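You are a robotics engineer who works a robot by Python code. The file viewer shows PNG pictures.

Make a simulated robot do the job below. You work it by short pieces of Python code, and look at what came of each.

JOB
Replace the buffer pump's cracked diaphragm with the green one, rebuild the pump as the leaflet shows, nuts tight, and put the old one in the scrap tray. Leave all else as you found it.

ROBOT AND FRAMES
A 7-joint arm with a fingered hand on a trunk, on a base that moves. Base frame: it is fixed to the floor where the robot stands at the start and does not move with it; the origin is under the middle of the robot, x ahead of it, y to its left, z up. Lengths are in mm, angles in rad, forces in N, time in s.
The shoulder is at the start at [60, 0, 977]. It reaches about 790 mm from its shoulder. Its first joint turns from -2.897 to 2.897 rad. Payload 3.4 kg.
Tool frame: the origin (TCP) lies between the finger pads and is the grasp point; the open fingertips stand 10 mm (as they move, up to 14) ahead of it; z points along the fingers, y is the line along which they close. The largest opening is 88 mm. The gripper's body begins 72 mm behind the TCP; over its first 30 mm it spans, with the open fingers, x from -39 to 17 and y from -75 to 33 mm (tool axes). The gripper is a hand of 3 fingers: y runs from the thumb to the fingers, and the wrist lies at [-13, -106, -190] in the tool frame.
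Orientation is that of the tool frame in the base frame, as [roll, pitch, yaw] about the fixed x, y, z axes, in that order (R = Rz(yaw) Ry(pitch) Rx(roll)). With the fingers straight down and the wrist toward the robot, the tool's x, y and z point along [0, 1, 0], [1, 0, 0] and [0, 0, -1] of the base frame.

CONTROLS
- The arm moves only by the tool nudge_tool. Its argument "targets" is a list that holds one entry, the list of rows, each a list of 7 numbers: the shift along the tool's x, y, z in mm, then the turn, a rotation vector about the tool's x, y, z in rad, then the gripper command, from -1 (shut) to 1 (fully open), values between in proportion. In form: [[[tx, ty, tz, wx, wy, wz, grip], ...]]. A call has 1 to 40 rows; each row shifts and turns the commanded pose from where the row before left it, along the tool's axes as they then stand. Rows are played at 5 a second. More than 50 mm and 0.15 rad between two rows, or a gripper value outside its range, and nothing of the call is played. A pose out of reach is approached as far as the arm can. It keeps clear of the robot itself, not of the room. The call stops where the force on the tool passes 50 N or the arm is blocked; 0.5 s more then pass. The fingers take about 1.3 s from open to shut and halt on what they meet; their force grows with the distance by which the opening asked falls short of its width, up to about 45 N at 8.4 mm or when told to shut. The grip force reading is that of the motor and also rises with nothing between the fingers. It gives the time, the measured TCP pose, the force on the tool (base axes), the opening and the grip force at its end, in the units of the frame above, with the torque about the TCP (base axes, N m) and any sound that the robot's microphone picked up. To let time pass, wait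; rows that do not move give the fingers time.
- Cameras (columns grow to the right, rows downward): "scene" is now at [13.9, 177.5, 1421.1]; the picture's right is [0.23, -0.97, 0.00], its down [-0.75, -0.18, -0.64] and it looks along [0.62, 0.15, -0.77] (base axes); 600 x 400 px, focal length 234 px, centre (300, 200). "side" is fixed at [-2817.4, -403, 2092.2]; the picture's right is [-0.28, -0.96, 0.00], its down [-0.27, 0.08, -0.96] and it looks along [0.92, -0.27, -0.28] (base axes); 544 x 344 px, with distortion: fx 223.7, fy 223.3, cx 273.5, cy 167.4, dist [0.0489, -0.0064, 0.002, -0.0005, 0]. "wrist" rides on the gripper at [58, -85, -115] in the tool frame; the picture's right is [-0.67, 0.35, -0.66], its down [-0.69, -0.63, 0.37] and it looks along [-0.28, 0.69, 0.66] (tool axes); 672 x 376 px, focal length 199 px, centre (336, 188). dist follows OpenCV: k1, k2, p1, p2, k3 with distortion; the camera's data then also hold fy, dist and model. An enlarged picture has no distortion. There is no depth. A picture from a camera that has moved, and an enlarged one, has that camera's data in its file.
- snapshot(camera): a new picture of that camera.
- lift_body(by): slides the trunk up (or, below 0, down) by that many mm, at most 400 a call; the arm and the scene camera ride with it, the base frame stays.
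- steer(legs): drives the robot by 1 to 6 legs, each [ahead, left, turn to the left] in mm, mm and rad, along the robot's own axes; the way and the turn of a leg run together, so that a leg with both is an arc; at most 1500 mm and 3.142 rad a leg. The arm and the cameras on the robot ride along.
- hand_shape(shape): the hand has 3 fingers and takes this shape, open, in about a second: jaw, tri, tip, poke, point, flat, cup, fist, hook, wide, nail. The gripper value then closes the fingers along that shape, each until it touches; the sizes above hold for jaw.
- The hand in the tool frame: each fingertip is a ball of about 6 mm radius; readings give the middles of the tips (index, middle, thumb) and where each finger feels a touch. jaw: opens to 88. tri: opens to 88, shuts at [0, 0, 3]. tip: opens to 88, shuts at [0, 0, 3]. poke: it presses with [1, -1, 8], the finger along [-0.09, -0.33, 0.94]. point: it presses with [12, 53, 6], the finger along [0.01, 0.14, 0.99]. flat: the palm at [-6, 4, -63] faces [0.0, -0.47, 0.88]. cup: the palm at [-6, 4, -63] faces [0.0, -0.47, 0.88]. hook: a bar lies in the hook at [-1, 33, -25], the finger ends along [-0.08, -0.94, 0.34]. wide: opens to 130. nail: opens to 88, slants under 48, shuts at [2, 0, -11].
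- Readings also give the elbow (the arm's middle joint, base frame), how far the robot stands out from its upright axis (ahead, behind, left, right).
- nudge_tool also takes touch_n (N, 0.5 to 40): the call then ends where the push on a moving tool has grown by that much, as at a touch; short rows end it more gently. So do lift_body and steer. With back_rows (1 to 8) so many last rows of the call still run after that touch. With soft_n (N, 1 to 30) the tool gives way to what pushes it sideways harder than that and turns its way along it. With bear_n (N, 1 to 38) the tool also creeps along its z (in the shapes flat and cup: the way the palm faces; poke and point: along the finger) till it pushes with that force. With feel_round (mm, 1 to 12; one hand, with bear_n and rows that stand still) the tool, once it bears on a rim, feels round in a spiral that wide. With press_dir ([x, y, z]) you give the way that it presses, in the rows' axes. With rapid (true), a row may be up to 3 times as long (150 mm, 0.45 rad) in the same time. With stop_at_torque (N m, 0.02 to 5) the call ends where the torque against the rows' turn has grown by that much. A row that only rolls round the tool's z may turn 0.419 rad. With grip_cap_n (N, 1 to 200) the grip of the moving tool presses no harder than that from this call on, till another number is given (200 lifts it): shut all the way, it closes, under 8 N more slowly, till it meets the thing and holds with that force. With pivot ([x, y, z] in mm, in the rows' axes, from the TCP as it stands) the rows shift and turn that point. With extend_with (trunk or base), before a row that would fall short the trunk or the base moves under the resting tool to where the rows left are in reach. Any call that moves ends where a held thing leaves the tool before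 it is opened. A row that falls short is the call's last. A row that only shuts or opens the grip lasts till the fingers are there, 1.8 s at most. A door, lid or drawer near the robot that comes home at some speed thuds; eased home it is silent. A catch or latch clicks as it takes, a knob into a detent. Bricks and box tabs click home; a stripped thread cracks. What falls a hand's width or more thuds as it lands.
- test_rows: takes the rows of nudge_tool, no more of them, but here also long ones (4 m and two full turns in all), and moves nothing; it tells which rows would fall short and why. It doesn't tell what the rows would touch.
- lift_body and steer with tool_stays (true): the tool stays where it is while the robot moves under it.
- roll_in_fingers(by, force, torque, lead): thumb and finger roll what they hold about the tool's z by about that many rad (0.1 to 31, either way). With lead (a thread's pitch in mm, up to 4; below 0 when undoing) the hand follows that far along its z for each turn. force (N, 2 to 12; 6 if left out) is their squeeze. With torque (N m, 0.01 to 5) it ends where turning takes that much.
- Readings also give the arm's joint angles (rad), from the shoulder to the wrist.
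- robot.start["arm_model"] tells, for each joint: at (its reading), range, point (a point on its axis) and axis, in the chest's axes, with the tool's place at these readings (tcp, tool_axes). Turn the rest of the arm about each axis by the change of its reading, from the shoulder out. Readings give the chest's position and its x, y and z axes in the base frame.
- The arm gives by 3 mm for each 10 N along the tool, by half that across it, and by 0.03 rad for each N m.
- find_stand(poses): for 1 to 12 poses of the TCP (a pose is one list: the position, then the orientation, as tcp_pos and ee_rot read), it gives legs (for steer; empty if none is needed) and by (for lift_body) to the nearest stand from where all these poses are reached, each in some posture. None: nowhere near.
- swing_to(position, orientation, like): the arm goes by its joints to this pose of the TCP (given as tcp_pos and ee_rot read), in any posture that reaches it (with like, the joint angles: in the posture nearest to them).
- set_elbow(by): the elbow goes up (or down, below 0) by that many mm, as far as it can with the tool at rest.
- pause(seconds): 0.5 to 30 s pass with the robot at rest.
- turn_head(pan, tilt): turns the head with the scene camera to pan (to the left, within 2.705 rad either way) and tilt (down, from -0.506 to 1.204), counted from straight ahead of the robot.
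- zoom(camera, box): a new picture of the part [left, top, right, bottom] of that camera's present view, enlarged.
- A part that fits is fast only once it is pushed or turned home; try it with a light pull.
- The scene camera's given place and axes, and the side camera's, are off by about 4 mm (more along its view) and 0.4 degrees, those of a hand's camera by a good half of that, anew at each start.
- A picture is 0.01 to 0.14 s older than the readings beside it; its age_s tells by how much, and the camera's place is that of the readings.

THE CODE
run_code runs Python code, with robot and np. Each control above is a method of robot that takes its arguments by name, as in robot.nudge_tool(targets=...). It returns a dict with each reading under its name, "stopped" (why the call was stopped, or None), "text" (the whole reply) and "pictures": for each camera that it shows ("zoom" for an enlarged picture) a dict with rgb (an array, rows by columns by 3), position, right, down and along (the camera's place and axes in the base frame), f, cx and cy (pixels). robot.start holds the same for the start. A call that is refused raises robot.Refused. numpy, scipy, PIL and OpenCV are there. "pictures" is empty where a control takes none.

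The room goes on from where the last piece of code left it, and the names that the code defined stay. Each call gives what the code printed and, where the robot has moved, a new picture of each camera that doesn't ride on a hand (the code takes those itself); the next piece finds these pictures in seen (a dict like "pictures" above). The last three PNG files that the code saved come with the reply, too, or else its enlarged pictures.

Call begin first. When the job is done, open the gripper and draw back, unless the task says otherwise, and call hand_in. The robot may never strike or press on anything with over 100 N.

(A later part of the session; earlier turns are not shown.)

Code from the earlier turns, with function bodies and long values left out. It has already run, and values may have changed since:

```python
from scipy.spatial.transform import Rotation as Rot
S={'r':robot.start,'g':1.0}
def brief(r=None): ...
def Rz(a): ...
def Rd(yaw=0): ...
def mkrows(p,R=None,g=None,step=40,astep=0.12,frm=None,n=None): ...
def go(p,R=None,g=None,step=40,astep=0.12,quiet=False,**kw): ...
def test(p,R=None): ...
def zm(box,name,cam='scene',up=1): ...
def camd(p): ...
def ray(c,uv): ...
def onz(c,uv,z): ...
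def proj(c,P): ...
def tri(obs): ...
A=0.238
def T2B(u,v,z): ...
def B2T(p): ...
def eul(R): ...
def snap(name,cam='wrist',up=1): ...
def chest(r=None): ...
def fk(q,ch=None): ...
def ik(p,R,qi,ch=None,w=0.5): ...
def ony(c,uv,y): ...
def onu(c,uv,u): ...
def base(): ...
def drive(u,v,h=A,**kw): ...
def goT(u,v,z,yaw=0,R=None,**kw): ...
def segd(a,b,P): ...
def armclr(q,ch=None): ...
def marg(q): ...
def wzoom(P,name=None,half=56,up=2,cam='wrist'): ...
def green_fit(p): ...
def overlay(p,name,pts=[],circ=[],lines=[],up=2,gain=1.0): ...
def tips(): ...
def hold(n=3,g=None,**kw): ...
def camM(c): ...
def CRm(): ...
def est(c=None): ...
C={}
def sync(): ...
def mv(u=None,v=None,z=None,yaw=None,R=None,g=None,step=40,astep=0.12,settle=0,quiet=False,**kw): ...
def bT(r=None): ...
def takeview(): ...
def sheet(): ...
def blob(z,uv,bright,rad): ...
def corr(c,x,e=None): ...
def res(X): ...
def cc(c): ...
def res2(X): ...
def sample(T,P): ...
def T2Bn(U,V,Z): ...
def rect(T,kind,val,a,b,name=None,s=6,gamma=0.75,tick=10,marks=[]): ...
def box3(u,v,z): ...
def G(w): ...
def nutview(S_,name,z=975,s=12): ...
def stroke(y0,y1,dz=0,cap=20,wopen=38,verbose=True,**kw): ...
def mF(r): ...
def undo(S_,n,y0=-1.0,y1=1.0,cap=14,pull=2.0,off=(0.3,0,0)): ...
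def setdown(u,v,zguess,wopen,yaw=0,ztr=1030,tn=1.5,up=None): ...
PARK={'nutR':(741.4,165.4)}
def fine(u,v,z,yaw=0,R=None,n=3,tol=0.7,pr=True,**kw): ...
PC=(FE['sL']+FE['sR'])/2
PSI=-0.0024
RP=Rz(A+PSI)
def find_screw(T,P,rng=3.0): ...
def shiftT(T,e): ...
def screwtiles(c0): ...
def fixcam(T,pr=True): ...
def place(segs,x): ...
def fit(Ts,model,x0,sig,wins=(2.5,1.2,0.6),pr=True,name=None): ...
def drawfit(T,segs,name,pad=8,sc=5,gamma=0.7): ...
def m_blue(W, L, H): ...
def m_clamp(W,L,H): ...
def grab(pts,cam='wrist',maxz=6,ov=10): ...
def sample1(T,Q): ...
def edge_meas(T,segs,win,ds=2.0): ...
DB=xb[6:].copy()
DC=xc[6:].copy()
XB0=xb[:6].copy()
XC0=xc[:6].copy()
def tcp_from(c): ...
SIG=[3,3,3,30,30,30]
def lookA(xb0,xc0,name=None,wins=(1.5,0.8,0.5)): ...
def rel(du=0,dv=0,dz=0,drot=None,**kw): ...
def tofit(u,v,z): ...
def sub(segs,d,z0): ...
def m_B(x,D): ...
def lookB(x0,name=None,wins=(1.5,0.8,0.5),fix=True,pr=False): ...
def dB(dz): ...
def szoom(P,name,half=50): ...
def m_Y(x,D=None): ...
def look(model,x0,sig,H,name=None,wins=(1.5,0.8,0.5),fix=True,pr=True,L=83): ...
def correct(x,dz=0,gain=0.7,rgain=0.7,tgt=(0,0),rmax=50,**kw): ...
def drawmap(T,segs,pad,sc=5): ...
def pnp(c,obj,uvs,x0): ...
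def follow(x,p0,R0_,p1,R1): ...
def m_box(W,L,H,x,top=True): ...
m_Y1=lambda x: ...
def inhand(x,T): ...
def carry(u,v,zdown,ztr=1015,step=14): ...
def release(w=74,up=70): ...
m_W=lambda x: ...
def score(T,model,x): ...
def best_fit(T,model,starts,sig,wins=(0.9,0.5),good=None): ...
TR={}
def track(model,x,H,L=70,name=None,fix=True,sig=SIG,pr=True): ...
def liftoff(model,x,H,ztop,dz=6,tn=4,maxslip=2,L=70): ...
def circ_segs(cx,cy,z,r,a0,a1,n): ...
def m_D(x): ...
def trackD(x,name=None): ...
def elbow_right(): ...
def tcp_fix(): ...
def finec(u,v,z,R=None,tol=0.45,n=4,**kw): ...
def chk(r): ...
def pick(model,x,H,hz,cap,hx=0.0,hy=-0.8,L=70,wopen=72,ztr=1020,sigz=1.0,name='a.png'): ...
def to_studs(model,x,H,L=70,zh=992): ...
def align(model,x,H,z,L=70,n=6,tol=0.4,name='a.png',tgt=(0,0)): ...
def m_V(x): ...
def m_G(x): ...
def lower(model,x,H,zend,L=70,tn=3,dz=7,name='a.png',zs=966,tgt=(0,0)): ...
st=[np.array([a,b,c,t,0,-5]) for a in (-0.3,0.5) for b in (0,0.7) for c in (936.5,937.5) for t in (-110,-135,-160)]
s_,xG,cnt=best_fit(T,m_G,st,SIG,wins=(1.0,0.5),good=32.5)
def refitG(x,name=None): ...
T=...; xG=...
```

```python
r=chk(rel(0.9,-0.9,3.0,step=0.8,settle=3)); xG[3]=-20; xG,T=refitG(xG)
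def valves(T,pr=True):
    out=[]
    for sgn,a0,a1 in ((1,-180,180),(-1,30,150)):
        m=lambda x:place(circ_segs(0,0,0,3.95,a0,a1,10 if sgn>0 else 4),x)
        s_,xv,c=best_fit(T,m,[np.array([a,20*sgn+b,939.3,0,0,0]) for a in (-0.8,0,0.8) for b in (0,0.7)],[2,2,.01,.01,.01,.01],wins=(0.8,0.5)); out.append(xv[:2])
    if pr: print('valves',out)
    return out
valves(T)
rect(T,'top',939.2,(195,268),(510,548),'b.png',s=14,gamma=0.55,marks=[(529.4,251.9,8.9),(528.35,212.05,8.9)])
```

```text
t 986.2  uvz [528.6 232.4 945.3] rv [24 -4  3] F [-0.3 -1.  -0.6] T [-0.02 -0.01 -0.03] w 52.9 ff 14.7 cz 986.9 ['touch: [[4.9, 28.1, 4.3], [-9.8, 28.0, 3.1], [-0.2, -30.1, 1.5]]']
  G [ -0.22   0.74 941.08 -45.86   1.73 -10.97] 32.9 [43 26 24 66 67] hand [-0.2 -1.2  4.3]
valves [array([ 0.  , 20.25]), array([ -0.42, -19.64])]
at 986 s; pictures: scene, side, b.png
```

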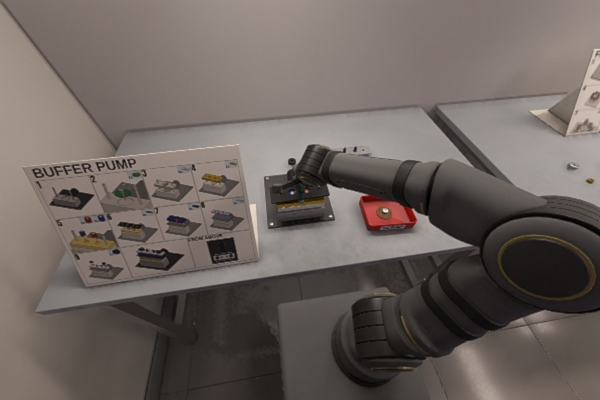

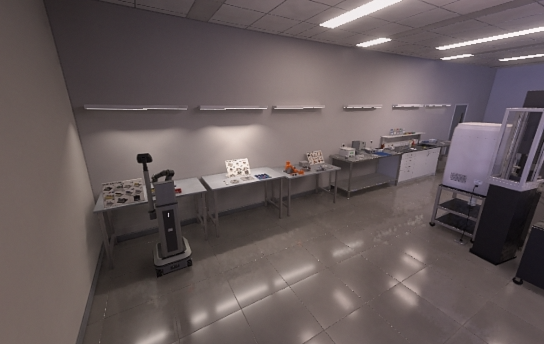

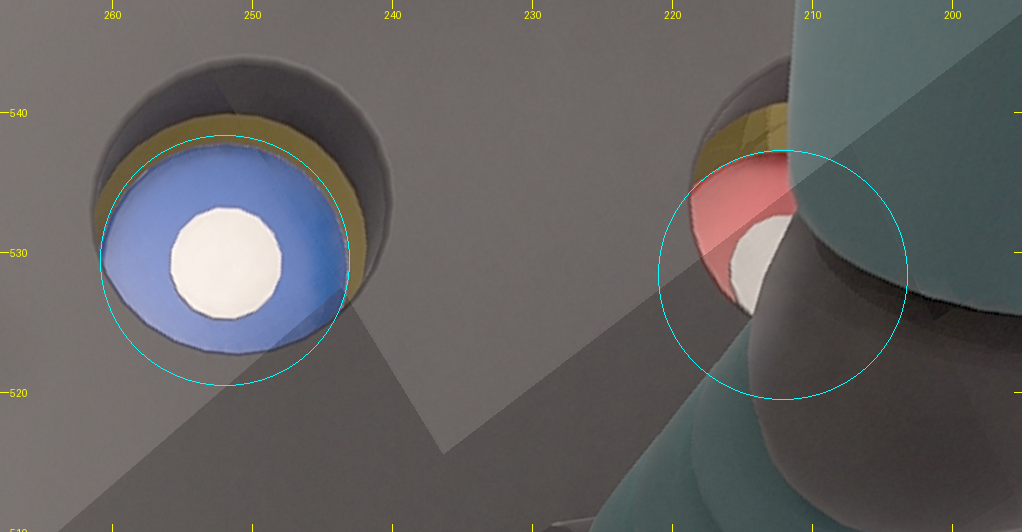

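```python
def stepG(dz,tgt=(-0.2,0.45),ttilt=5,gain=0.5,rg=0.6):
    global xG,T
    y=xG.copy(); y[3]-=ttilt; y[5]+=8
    r,_=correct(y,dz,gain=gain,rgain=rg,tgt=tgt,step=0.7,settle=3,touch_n=3,quiet=True); chk(r)
    print('F',mF(r).round(1),(r['stopped'] or '')[:20],end=''); xG,T=refitG(xG); return r
stepG(0,rg=0.9); 
for k in range(6):
    r=stepG(-1.0,rg=0.3 if abs(xG[3])<40 else 0)
    if r['stopped'] or abs(xG[3])>70 or xG[2]<936: break
drawfit(T,m_G(xG),'a.png',pad=25,gamma=0.6)
```

```text
F [ 0.5 -0.1 -0.6]   G [ -0.67   0.67 940.42 -21.13   4.78  -4.04] 32.9 [42 27 25 65 66] hand [ 0.1 -1.1  4.4]
F [-0.  -0.1 -0.2]   G [ -0.44   0.36 938.99  -3.88   2.24  -9.29] 32.9 [42 27 25 65 66] hand [ 0.1 -1.2  4.4]
F [-0.  -0.2 -0.5]   G [  0.1    0.71 937.73   6.76   1.38  -8.49] 32.9 [43 27 26 64 65] hand [ 0.  -1.2  4.4]
F [ 1.   0.1 -0.6]   G [ -0.89   0.3  937.37   5.89   3.06  -0.78] 32.5 [42 27 23 61 67] hand [-0.  -1.   4.4]
F [-0.   0.2 -0.4]   G [ -0.49   0.29 935.92  51.46   6.08   4.86] 32.4 [42 27 22 61 67] hand [-0.3 -1.   4.5]
at 992 s; pictures: scene, side, a.png
```

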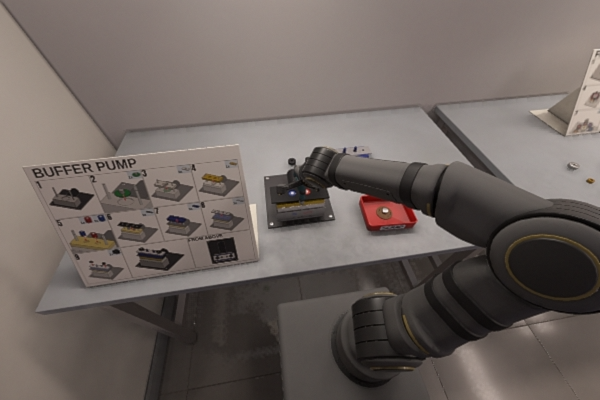

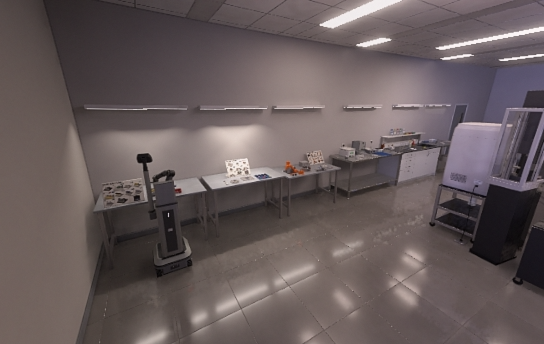

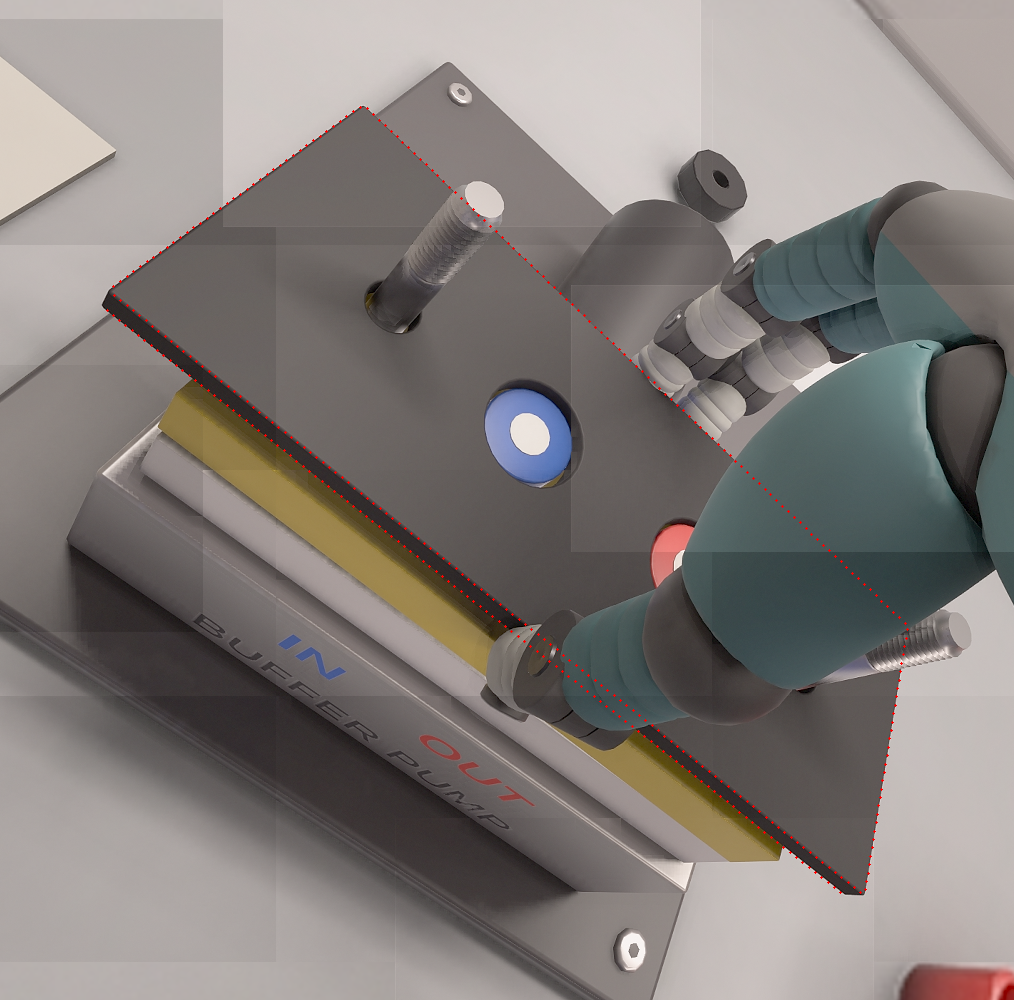

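```python
for k in range(5):
    r=stepG(-1.5,tgt=(-0.1,0.3),ttilt=0,rg=0.3)
    if r['stopped'] or abs(xG[3])>80 or xG[2]<931.3: break
hold(2,g=-1,grip_cap_n=3); hold(1,g=G(59)); hold(1,g=G(72)); hold(2); mv(z=1000,step=10,quiet=True); sync(); mv(548,212,1010,yaw=0,settle=2,quiet=True)
xG,T=look(m_G,np.array([0,0.2,929.2,0,0,-3]),[2,2,2,10,10,20],12,'a.png',wins=(0.9,0.6,0.5))
for sgn in (1,-1):
    m=lambda x:place(circ_segs(0,0,0,3.95,-180,180,12),x)
    print(best_fit(T,m,[np.array([a,20*sgn+b,939.3,0,0,0]) for a in (-0.8,0,0.8) for b in (0,0.7)],[2,2,.01,.01,.01,.01],wins=(0.8,0.5))[:2])
```

```text
F [ 0.   0.3 -0.6]   G [  0.07   0.48 934.04  38.78   8.15 -12.48] 32.8 [42 27 23 67 67] hand [-0.  -1.1  4.5]
F [-0.6  0.3 -0.4]   G [  0.48   0.54 933.77  44.99   0.36  -5.44] 32.7 [41 27 24 65 66] hand [-0.  -1.1  4.5]
F [ 0.4 -0.  -0.2]   G [ -0.68   0.92 932.39   9.38   5.19 -10.73] 31.4 [44 13 25 62 68] hand [ 0.6 -1.3  4.2]
F [ 0.2 -0.2 -0.1]   G [ -0.32   1.52 931.14 -18.13   0.98 -14.  ] 30.9 [41 11 23 67 67] hand [ 0.9 -1.5  4. ]
  x [  0.08   0.81 929.3    0.09   1.03  -6.89] tcp [ 549.65  212.88 1009.43] inl [66, 27, 19, 78, 75]
(np.float64(12.0), array([ -0.01,  20.14, 939.3 ,  -0.  ,  -0.  ,   0.  ]))
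(np.float64(12.0), array([ -0.49, -19.8 , 939.3 ,  -0.  ,  -0.  ,  -0.  ]))
at 1004 s; pictures: scene, side, a.png
```

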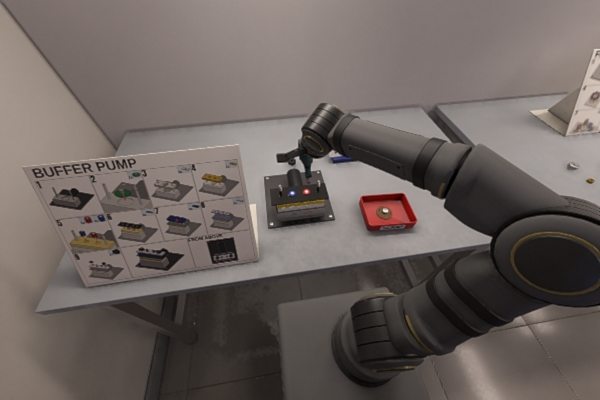

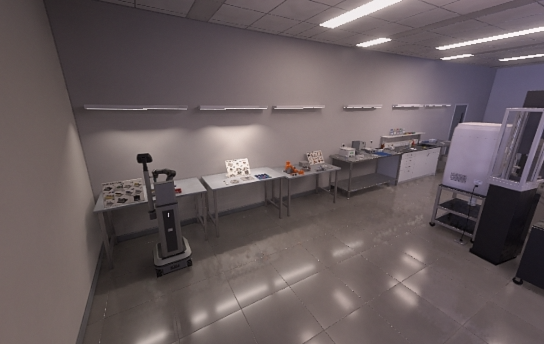

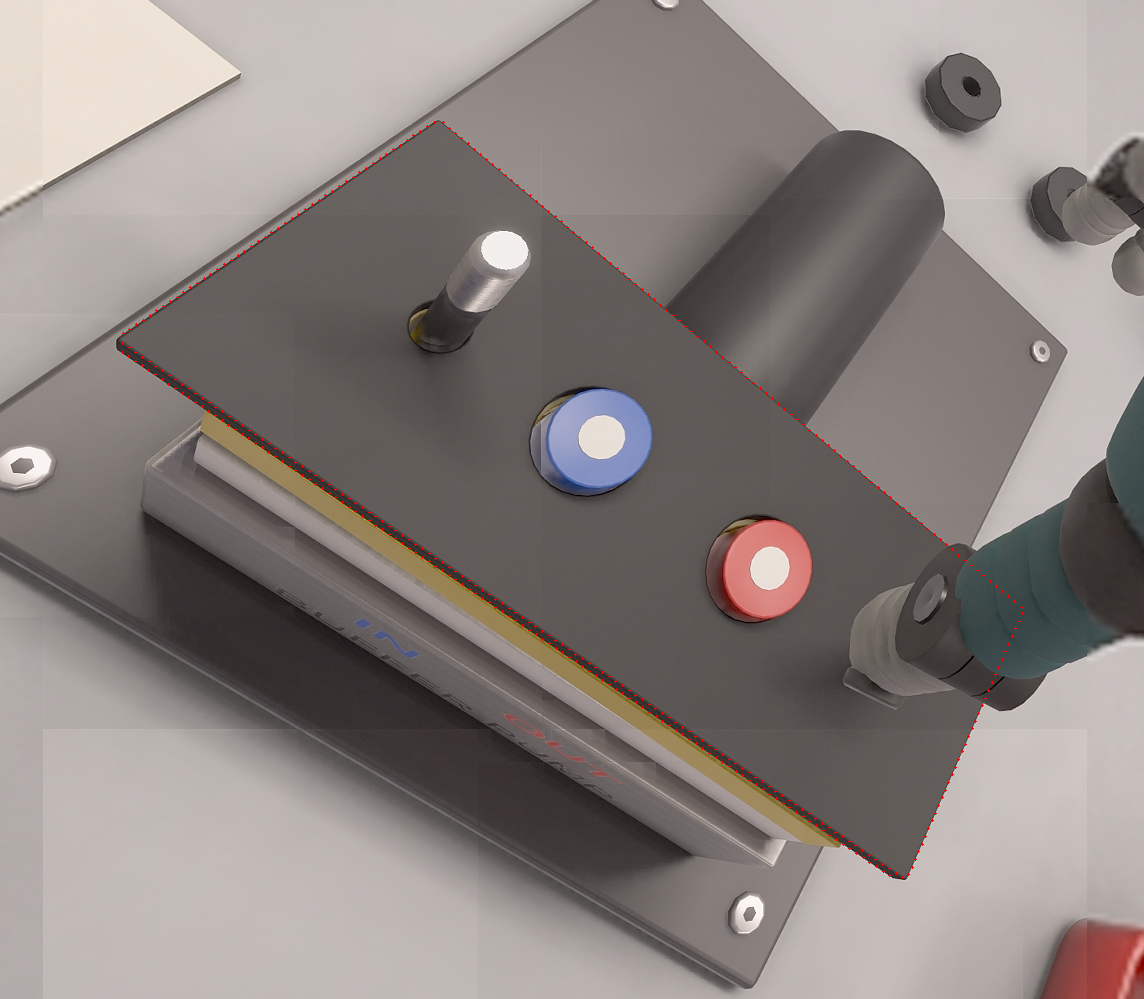

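```python
def m_A(x): return place(sub(m_blue(*DB),[0,0,0],0)+sub(m_clamp(*DC),x[6:9],XC0[2]-XB0[2]),x)
_fit=fit
def fit(Ts,model,x0,sig,**kw):
    sig=list(sig)
    if len(sig)==6 and len(x0)==9: sig=sig+[0.7,0.7,10]
    return _fit(Ts,model,x0,sig,**kw)
import inspect
src_st=None
def pick(model,x,H,hz,cap,hx=0.0,hy=-0.8,L=70,wopen=72,ztr=1020,sigz=1.0,name='a.png'):
    d=B2T(PC+RP@x[:3]); yaw=PSI+x[5]/1000
    if B2T(C['p'])[2]<ztr: mv(z=ztr,quiet=True)
    mv(d[0],d[1],ztr,yaw=yaw,quiet=True)
    hold(1,g=G(wopen)); mv(z=d[2]+hz+38,step=25,settle=1,quiet=True); fine(d[0],d[1],d[2]+hz+25,yaw=yaw,pr=False)
    first=True
    for k in range(5):
        cen=B2T(PC+RP@x[:3]); T=grab(box3((cen[0]-32,cen[0]+32),(cen[1]-L,cen[1]+L),(x[2],x[2]+H)))
        st=[x+np.r_[a,b,c,np.zeros(len(x)-3)] for a,b,c in [(0,0,0),(1.2,0,0),(-1.2,0,0),(0,1.2,0),(0,-1.2,0),(0,0,1.2),(0,0,-1.2),(1.2,1.2,0),(-1.2,-1.2,0),(1.2,-1.2,0),(-1.2,1.2,0)]]
        s_,x,cnt=best_fit(T,model,st,[3,3,sigz,4,4,20],wins=(1.3,0.7,0.5),good=TR.get('good'))
        p,R=tcp_from(T[0]); h=R.T@(PC+RP@x[:3]-p); e=B2T(R@(h-[hx,hy,hz]))
        ry=Rot.from_matrix(Rd(A+PSI+x[5]/1000)@R.T).as_rotvec(); print('  hand',h.round(2),'rot',(B2T(ry)*1000).round(),'sc %.1f'%s_,cnt,x[6:])
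        if not first and np.abs(e[:2]).max()<0.55 and abs(e[2])<0.7: break
        if k==4: break
        r=rel(*(e*(1 if first else 0.7)),drot=B2T(ry)*1000*(0.6 if np.abs(ry).max()>0.005 else 0),step=2.5,touch_n=2.5,settle=2,quiet=True); first=False
        if r['stopped']: bT(r)
    hold(1,g=G(61)); hold(1,g=-1,grip_cap_n=cap); hold(3); bT()
    TR['tcp']=(p,R); chk(rel(dz=10,step=2,settle=2))
    x,T=track(model,x,H,L=L,name=name,fix=False); return x,T
TR['good']=55
xA,T=pick(m_A,np.r_[PARK['A'][:3],0,0,PARK['A'][5],0,0.45,-1.4],28,11.5,25,L=82)
```

```text
hand [-0.24  0.47 38.25] rot [ 1. -1. -2.] sc 52.9 [40 38  9  9  0  4 46 64 51 18 16  5] [-0.02  0.45  1.23]
  hand [ 0.36 -0.47 11.85] rot [-0. -1. -4.] sc 54.0 [43 37  9  9  3  4 39 66 46 18 16  5] [0.01 0.46 1.63]
t 1018.3  uvz [748.3  13.2 860.9] rv [-1 -1 -7] F [ 0.8 -0.1 -0.2] T [-0.01 -0.04 -0.04] w 40.5 ff 25.0 cz 987.6 ['touch: [[5.5, 27.4, 3.3], [-9.9, 27.9, 5.8], [-0.3, -29.1, 2.4]]']
t 1019.9  uvz [750.8  13.4 869.3] rv [-1  2 -7] F [-0.2  0.1 -2.7] T [-0.01 -0.01 -0.04] w 40.1 ff 25.3 cz 987.6 ['touch: [[5.2, 27.9, 2.8], [-9.8, 28.0, 5.9], [0.4, -29.7, 2.9]]']
  x [ 220.63 -216.65  857.53   -5.12   -2.    -17.25   -0.06    0.91    2.73] hand [ 1.1 -1.1 12.2] sc 52.3 [45 35  9  9  1  4 39 59 39 18 16  5]
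at 1020 s; pictures: scene, side, a.png
```

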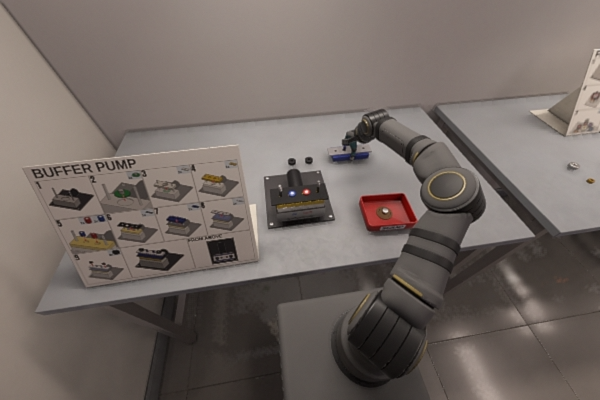

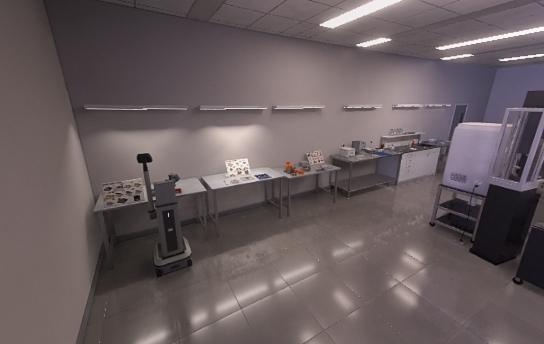

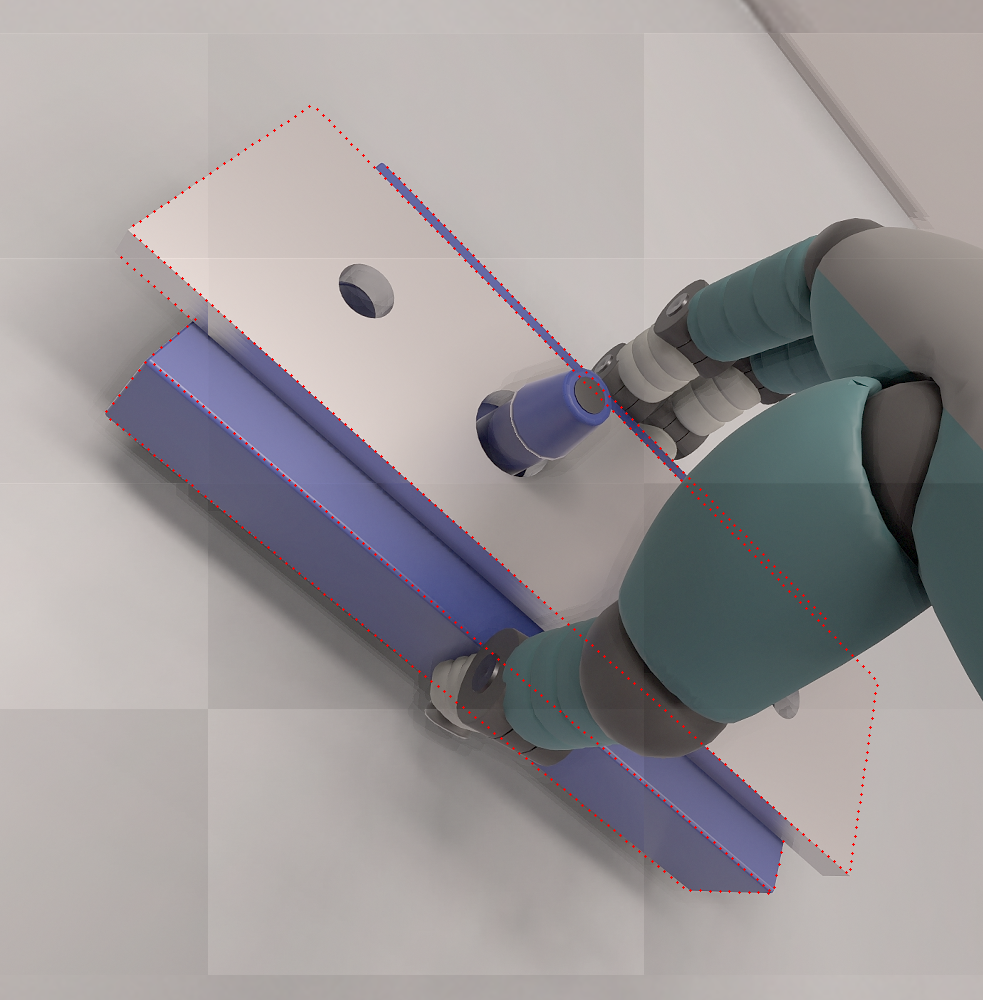

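```python
TR['good']=51
def align(model,x,H,z,L=70,n=6,tol=0.4,name='a.png',tgt=(0,0)):
    for k in range(n):
        r,_=correct(x,dz=(z-x[2])*(1 if k==0 else 0.5),gain=0.55 if k else 0.8,rgain=0.55,tgt=tgt,settle=2,step=2,touch_n=2,quiet=True); chk(r)
        if r['stopped']: bT(r)
        x,T=track(model,x,H,L=L)
        if r['stopped'] or TR['s']<TR['good']-5: break
        if np.hypot(*(x[:2]-tgt))<tol and abs(x[5])<7 and max(abs(x[3]),abs(x[4]))<15 and abs(x[2]-z)<1.2: break
    drawfit(T,model(x),name,pad=25,gamma=0.6); return x,T
xA,T=to_studs(m_A,xA,28,L=82); print(S['r']['joint angles'])
xA,T=align(m_A,xA,28,984,n=1,L=82)
xA,T=align(m_A,xA,28,977.3,tol=0.6,L=82)
if np.hypot(*xA[:2])<0.9 and abs(xA[5])<9 and TR['s']>48:
    xA,T=lower(m_A,xA,28,957.5,L=82,tn=2.5,dz=4)
```

```text
t 1028.7  uvz [ 530.3  234.1 1006.8] rv [ -3  -1 -10] F [-0.  -0.  -2.8] T [-0.02 -0.03  0.  ] w 40.1 ff 25.3 cz 986.9 ['touch: [[6.5, 28.4, 3.8], [-11.8, 26.9, 7.4], [-0.3, -30.3, 3.0]]']
  x [ -0.29   2.79 993.06 -40.17   2.78 -20.56  -0.2    0.68   2.87] hand [ 1.1 -1.3 12.1] sc 52.2 [33 34  9  9  1  4 37 63 47 18 18  5]
[1.763, 0.464, 2.285, 2.119, -0.859, 0.883, 0.895]
  x [  0.84  -0.24 982.84   0.45  -5.89  10.12  -0.13   0.7    3.15] hand [ 1.9 -1.4 12.1] sc 52.5 [38 36  9  9  1  3 39 63 45 18 18  5]
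  x [  0.48   0.23 977.8    3.2    4.28  -4.66  -0.15   0.71   3.13] hand [ 2.1 -1.3 12.1] sc 52.8 [39 34  9  9  1  4 40 63 45 18 18  5]
F [-0.1 -0.1 -2.5]   x [ -0.2    0.08 975.75   5.2    4.72  -4.52  -0.17   0.68   3.33] hand [ 2.1 -1.3 12.1] sc 52.6 [37 35  9  9  1  3 41 63 46 18 18  5]
F [-0.   0.1 -2.8]   x [ -0.36   0.52 973.83   0.9    6.11 -13.57  -0.18   0.69   2.96] hand [ 2.3 -1.2 12.1] sc 52.2 [34 36  9  9  1  3 39 63 46 18 18  5]
F [-0.3 -0.3 -2.2] stopped in row 3: the force on  x [  0.05   0.44 974.27  -2.45   4.94 -49.78  -0.17   0.67   3.37] hand [ 2.2 -1.4 11.9] sc 51.2 [41 33  9  9  0  3 37 61 45 18 18  5]
HALT
at 1035 s; pictures: scene, side, a.png
```

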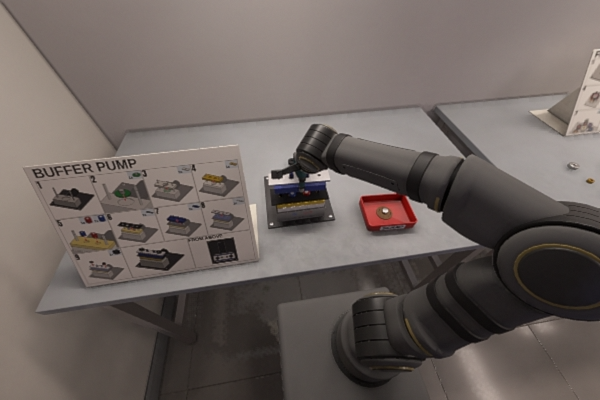

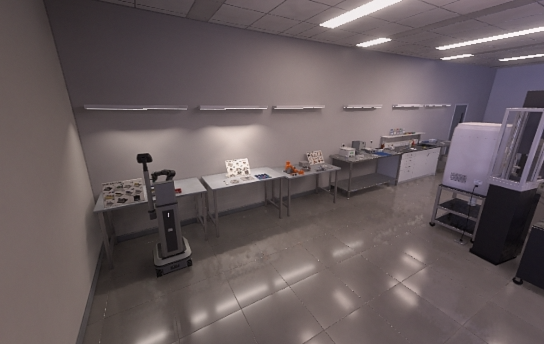

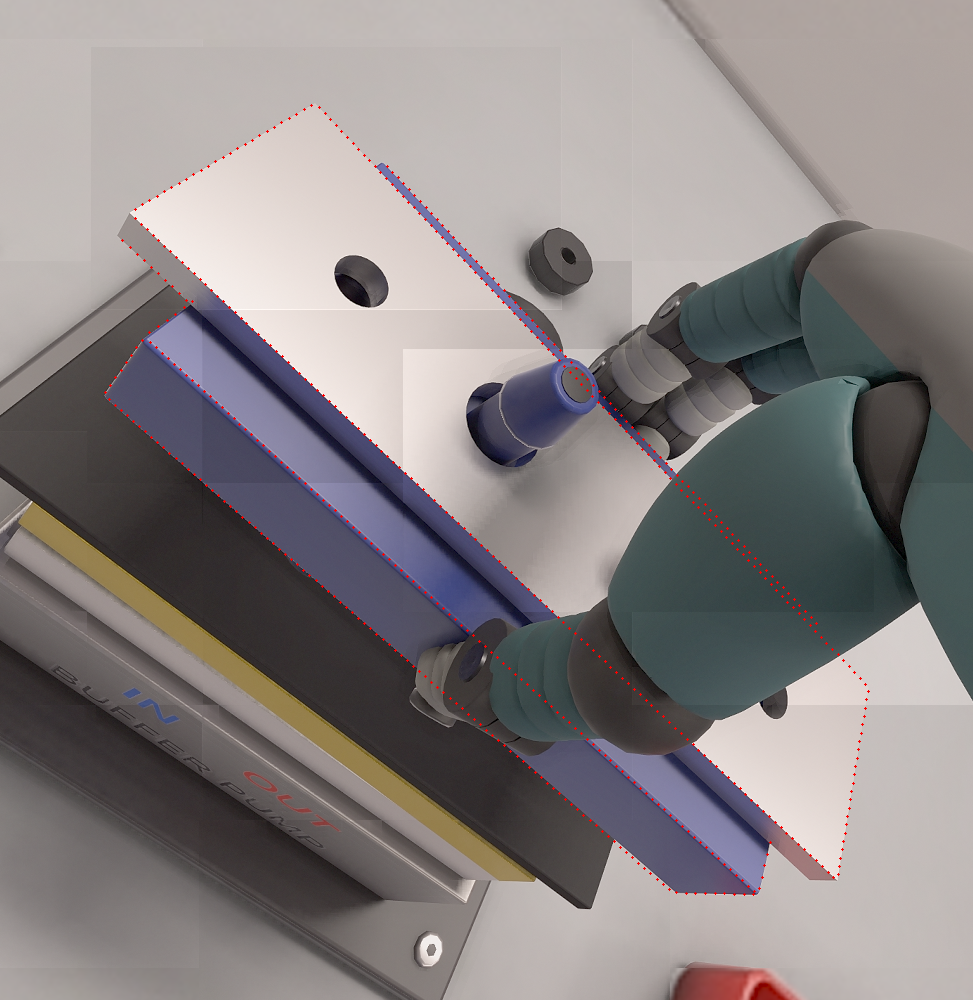

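```python
xA,T=track(m_A,xA,28,L=82,name='a.png')
```

```text
  x [  0.07   0.43 974.25  -2.76   4.47 -49.83  -0.16   0.68   3.22] hand [ 2.2 -1.4 11.9] sc 51.3 [38 34  9  9  0  4 37 61 45 18 18  5]
at 1035 s; pictures: a.png
```

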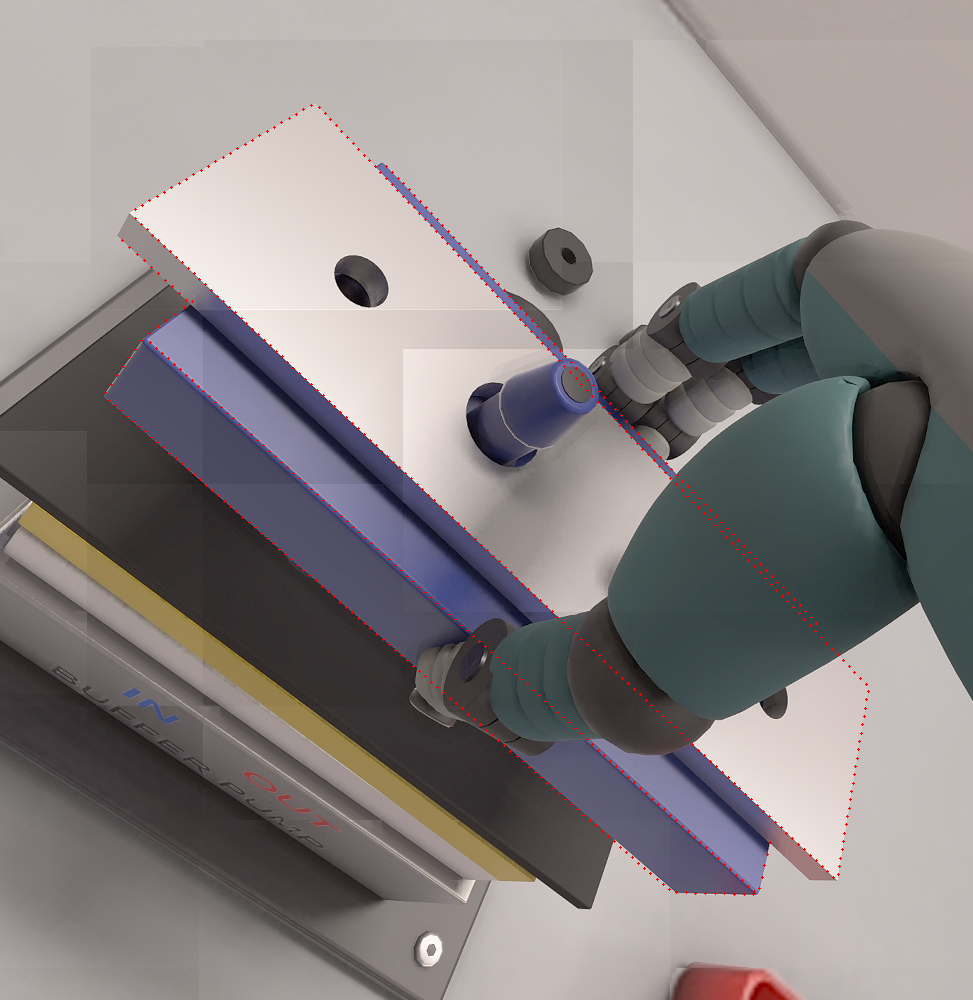

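```python
r=chk(rel(dz=2.5,step=1.5,settle=2,quiet=True)); bT(r)
xA,T=track(m_A,xA,28,L=82)
xA,T=align(m_A,xA,28,977.3,tol=0.6,L=82)
bT()
```

```text
t 1036.1  uvz [530.2 230.  988.5] rv [17  0 -3] F [ 0.1  0.3 -2.7] T [ 0.01 -0.02 -0.02] w 39.0 ff 25.0 cz 986.9 ['touch: [[4.4, 27.7, 3.0], [-8.6, 26.9, 6.9], [0.1, -31.1, 1.7]]']
  x [  0.26   0.39 976.07  -7.89   4.88 -35.07  -0.2    0.68   2.95] hand [ 1.6 -1.4 12. ] sc 52.3 [33 36  9  9  1  4 38 64 45 18 18  5]
  x [  0.17   0.04 977.16  -9.43   3.2   20.34  -0.19   0.68   2.98] hand [ 1.2 -1.5 11.9] sc 52.6 [33 36  9  9  1  4 39 64 47 18 18  5]
  x [ -0.25  -0.89 977.    -4.6    0.3   10.92  -0.16   0.69   3.22] hand [ 1.1 -1.5 12. ] sc 53.2 [40 36  9  9  1  4 40 63 47 18 18  5]
  x [  0.15  -0.17 977.84  -4.     1.15  -2.64  -0.15   0.68   3.31] hand [ 1.3 -1.5 12. ] sc 52.6 [38 34  9  9  1  4 39 61 46 18 18  5]
t 1038.8  uvz [529.2 230.4 989.7] rv [ 29 -10   3] F [-0.2 -0.  -2.9] T [ 0.01 -0.02 -0.01] w 38.7 ff 25.0 cz 986.9 ['touch: [[4.7, 26.4, 2.9], [-10.3, 27.0, 7.5], [-0.2, -31.5, 1.5]]']
at 1039 s; pictures: scene, side, a.png
```

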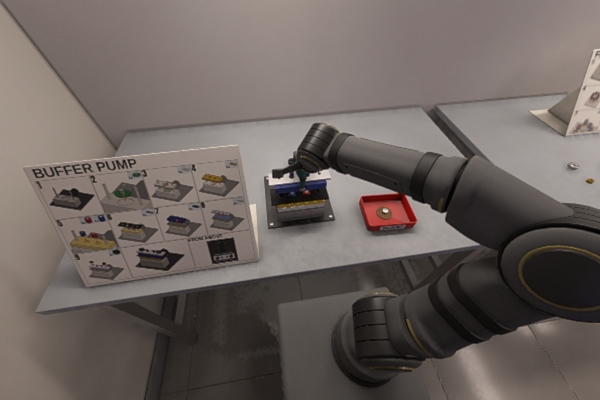

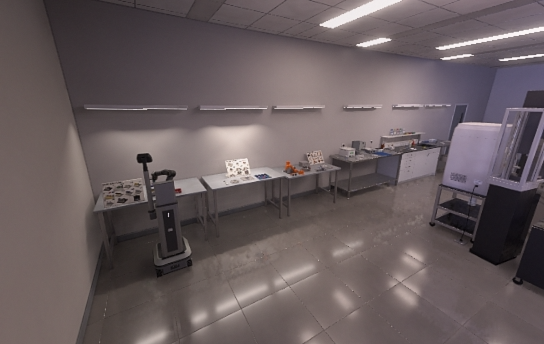

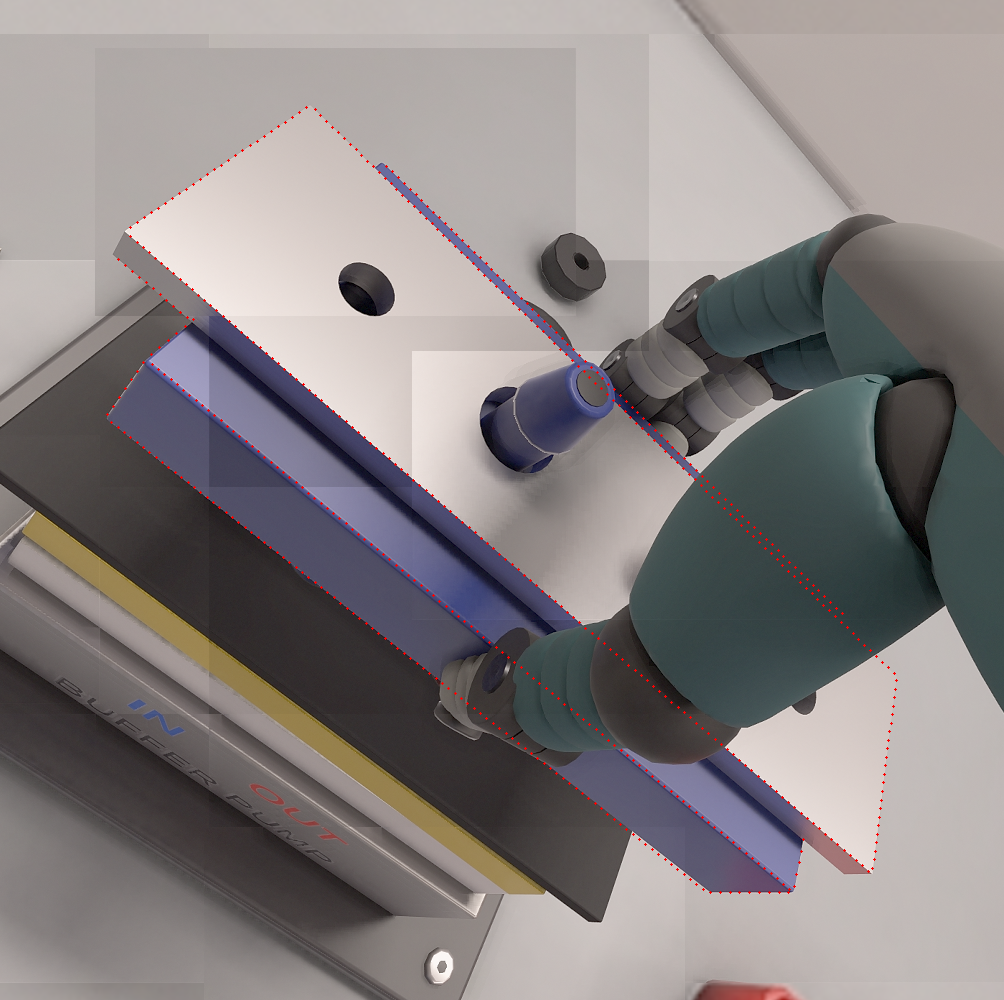

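```python
xA,T=lower(m_A,xA,28,957.5,L=82,tn=2.5,dz=4)
bT()
```

```text
F [ 0.2  0.2 -3.2]   x [ -1.15   0.   974.91   4.85  -0.69  -8.85  -0.2    0.67   2.39] hand [ 1.6 -1.5 12.1] sc 52.4 [37 33  9  9  1  4 39 61 46 18 18  5]
F [ 0.3  0.1 -3.1]   x [  0.36   0.63 973.64   3.21  -0.37  -8.96  -0.2    0.67   2.18] hand [ 1.6 -1.5 12.1] sc 52.3 [36 35  9  9  1  3 39 63 45 18 18  5]
F [-0.   0.1 -2.4]   x [  0.16   0.39 971.64   2.86  -1.81  -1.03  -0.22   0.66   2.2 ] hand [ 1.6 -1.5 12.1] sc 51.2 [36 33  9  9  0  3 39 63 46 18 18  5]
F [ 0.2 -0.1 -2.7]   x [  0.03   0.12 969.52   3.16  -2.61  -1.4   -0.21   0.66   2.31] hand [ 1.6 -1.5 12.1] sc 51.3 [34 34  9  9  0  4 39 63 46 18 18  5]
F [ 0.2  0.1 -2.6]   x [ -0.     0.02 965.28  -1.75  -0.43   4.92  -0.24   0.66   1.98] hand [ 1.2 -1.5 12.1] sc 51.1 [31 37  9  9  0  4 39 61 45 18 18  5]
F [ 0.4 -0.3 -2.7]   x [ -0.25  -0.12 961.5   -1.66  -1.63   4.88  -0.22   0.67   2.3 ] hand [ 1.2 -1.5 12.1] sc 51.1 [34 34  9  9  0  4 38 60 46 18 18  5]
F [ 0.4 -0.2 -2.7]   x [ -0.57  -0.35 958.46   2.71  -0.6    0.95  -0.25   0.62   3.53] hand [ 1.2 -1.5 12. ] sc 51.3 [39 35  9  9  1  4 23 61 47 18 18  5]
F [ 0.1  0.6 -2.1]   x [  0.43  -1.01 957.08   4.36   5.94   4.53  -0.23   0.66   2.78] hand [ 1.2 -1.5 12.1] sc 52.3 [36 35  9  9  1  3 38 63 47 18 18  5]
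t 1048.3  uvz [528.6 229.6 969.8] rv [27 -8 11] F [ 0.1  0.6 -2.1] T [-0.01  0.    0.03] w 38.8 ff 25.5 cz 986.9 ['touch: [[4.2, 27.1, 2.7], [-11.2, 27.0, 6.6], [0.4, -30.7, 2.0]]']
at 1048 s; pictures: scene, side, a.png
```

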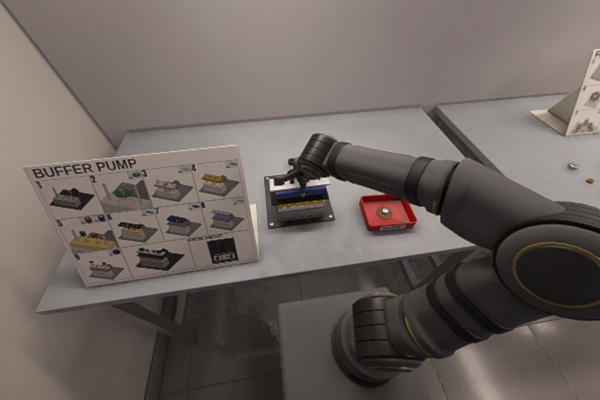

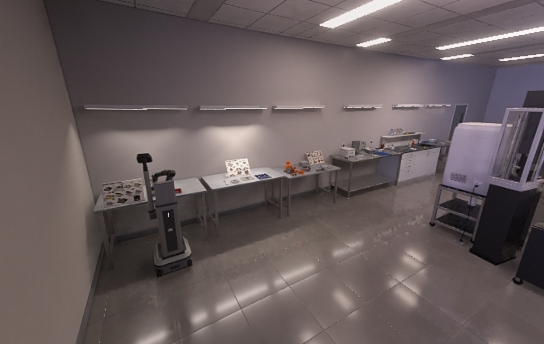

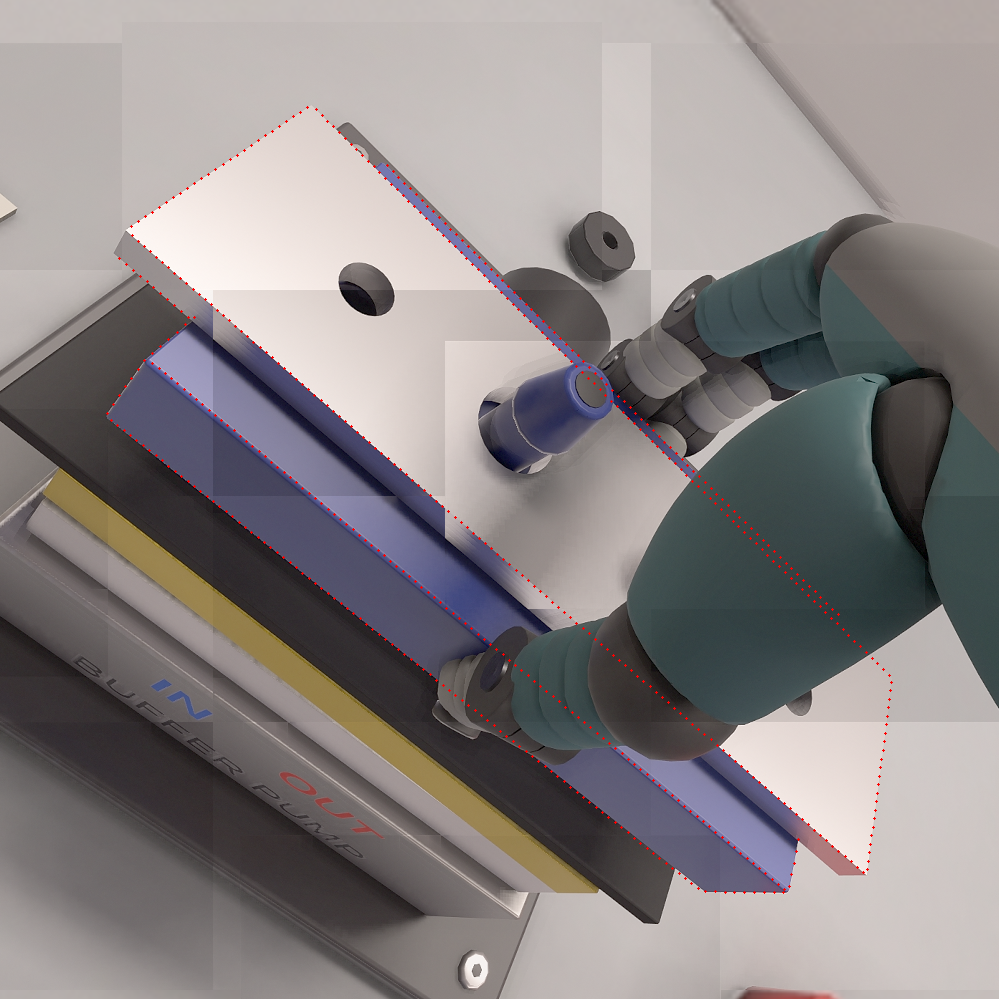

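```python
xA,T=lower(m_A,xA,28,948,L=82,tn=2.5,dz=2,tgt=(0.1,-0.4))
bT()
```

```text
F [ 0.1 -0.1 -2.4]   x [ -0.48   0.85 955.09  -3.94  -2.74  -5.74  -0.22   0.64   2.91] hand [ 1.2 -1.5 12.1] sc 52.6 [37 35  9  9  1  4 39 62 46 18 18  5]
F [ 1.3 -0.1 -3. ]   x [ -0.63  -0.24 952.9  -23.11  -3.03  -8.99  -0.22   0.64   3.16] hand [ 1.2 -1.4 12.3] sc 52.2 [34 37  9  9  1  3 38 62 46 18 18  5]
F [-0.3  0.8 -2.8]   x [  0.95  -0.18 950.17  21.5   -8.18  -3.56  -0.08   0.68   3.64] hand [ 2.  -1.6 12.6] sc 52.5 [42 35  9  9  1  3 38 61 45 18 18  5]
F [-0.1  0.3 -2.8]   x [  0.09  -0.49 948.08  15.43  -7.46  -2.28  -0.1    0.67   3.48] hand [ 2.1 -1.6 12.6] sc 52.9 [40 36  9  9  2  3 38 61 46 18 18  5]
t 1052.3  uvz [530.2 228.7 960.3] rv [ 25 -11  14] F [-0.1  0.3 -2.8] T [-0.03 -0.01  0.01] w 38.7 ff 24.9 cz 986.9 ['touch: [[4.8, 27.1, 3.9], [-9.1, 27.7, 6.7], [1.1, -30.6, 2.5]]']
at 1052 s; pictures: scene, side, a.png
```

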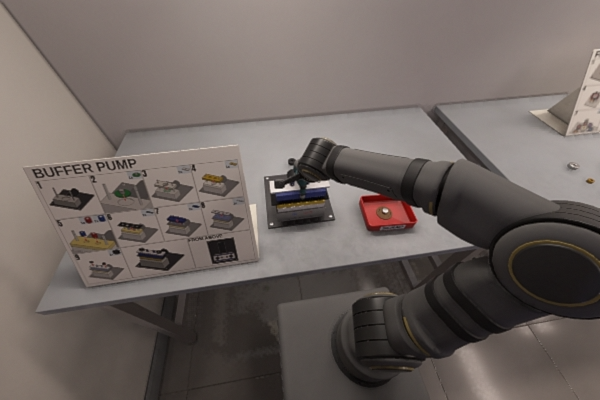

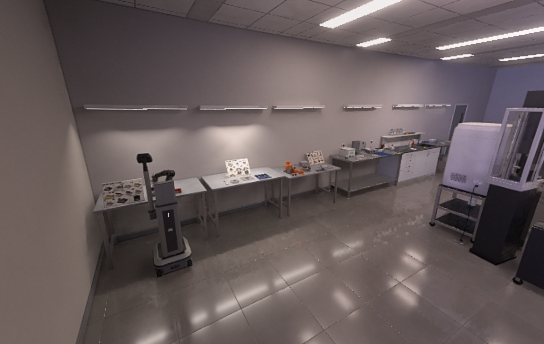

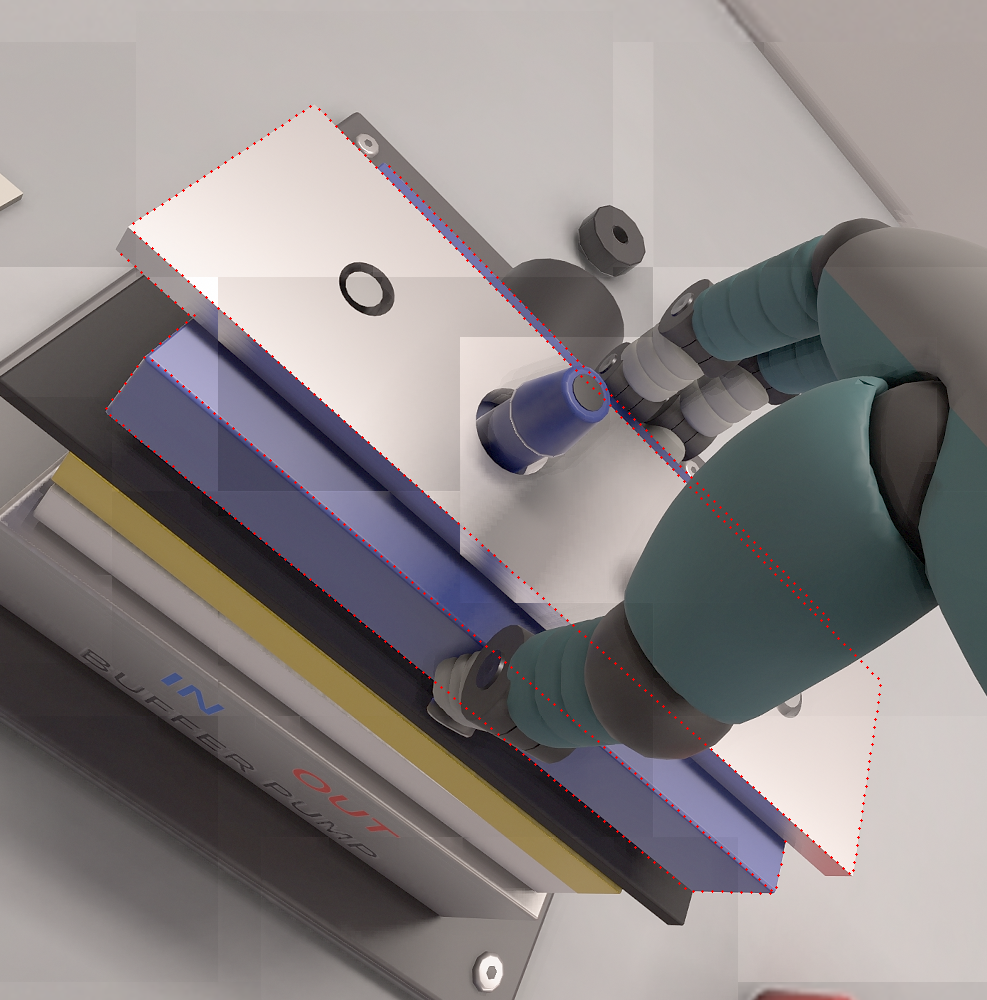

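```python
xA,T=lower(m_A,xA,28,941,L=82,tn=2.5,dz=2.5,tgt=(-0.1,0.0))
bT()
if not S['r']['stopped']:
    xA,T=lower(m_A,xA,28,934,L=82,tn=2.5,dz=1.3,tgt=(-0.2,0.1))
bT()
```

```text
F [ 0.2  0.  -3. ]   x [ -0.11   0.02 945.39   7.26   1.87  -1.51  -0.1    0.68   3.58] hand [ 2.1 -1.6 12.6] sc 52.7 [38 34  9  9  2  4 36 61 46 18 18  5]
F [-0.2 -0.3 -2.7]   x [ -0.04   0.73 943.18   9.94  -2.39  -3.55  -0.07   0.48   4.29] hand [ 2.2 -1.5 12.7] sc 52.9 [39 36  9  9  2  3 38 61 47 18 18  5]
F [ 0.1  0.1 -3. ]   x [ -0.62  -0.01 941.28  11.35  -6.21  -2.63  -0.12   0.23   3.85] hand [ 2.2 -1.5 12.9] sc 53.4 [35 43  9  9  3  3 38 61 46 18 18  5]
t 1055.4  uvz [529.6 229.1 955.4] rv [17 -1 14] F [ 0.1  0.1 -3. ] T [-0.02 -0.03 -0.01] w 38.5 ff 24.8 cz 986.9 ['touch: [[4.9, 26.1, 3.6], [-8.8, 26.9, 4.6], [1.4, -30.8, 2.8]]']
F [ 0.8 -0.2 -1.9]   x [ -0.65  -0.05 940.28   1.73  -3.65  -2.82  -0.09   0.23   4.3 ] hand [ 2.1 -1.4 12.9] sc 53.9 [40 41  9  9  3  4 38 61 45 18 18  5]
F [-0.  -0.5 -2.3]   x [ -0.3   -0.61 938.14  -0.62  -4.69  -2.95  -0.1    0.22   3.89] hand [ 2.1 -1.5 12.9] sc 53.7 [35 44  9  9  4  3 37 61 46 18 18  5]
F [-0.1 -0.2 -2.8]   x [  0.35  -0.28 938.11  -0.31  -4.27  -3.04  -0.11   0.22   3.95] hand [ 2.2 -1.5 12.9] sc 53.6 [34 46  9  8  4  3 38 61 45 18 18  5]
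F [ 0.  -0.1 -2.5]   x [  0.04   0.2  935.88  -2.03  -5.42  -3.97  -0.08   0.23   4.33] hand [ 2.1 -1.5 12.9] sc 53.6 [40 41  9  9  3  3 38 61 45 18 18  5]
F [-0.2  0.2 -2.6]   x [ -0.5    0.88 934.78  -4.8   -8.14  -4.63  -0.09   0.23   4.24] hand [ 2.1 -1.4 13. ] sc 53.7 [38 40  9  9  4  3 38 61 46 18 18  5]
t 1059.4  uvz [530.3 230.9 948.1] rv [ 7  1 11] F [-0.2  0.2 -2.6] T [-0.03 -0.01  0.03] w 38.5 ff 24.9 cz 986.9 ['touch: [[4.8, 26.6, 3.8], [-8.5, 26.8, 4.7], [1.6, -31.6, 3.4]]']
at 1059 s; pictures: scene, side, a.png
```

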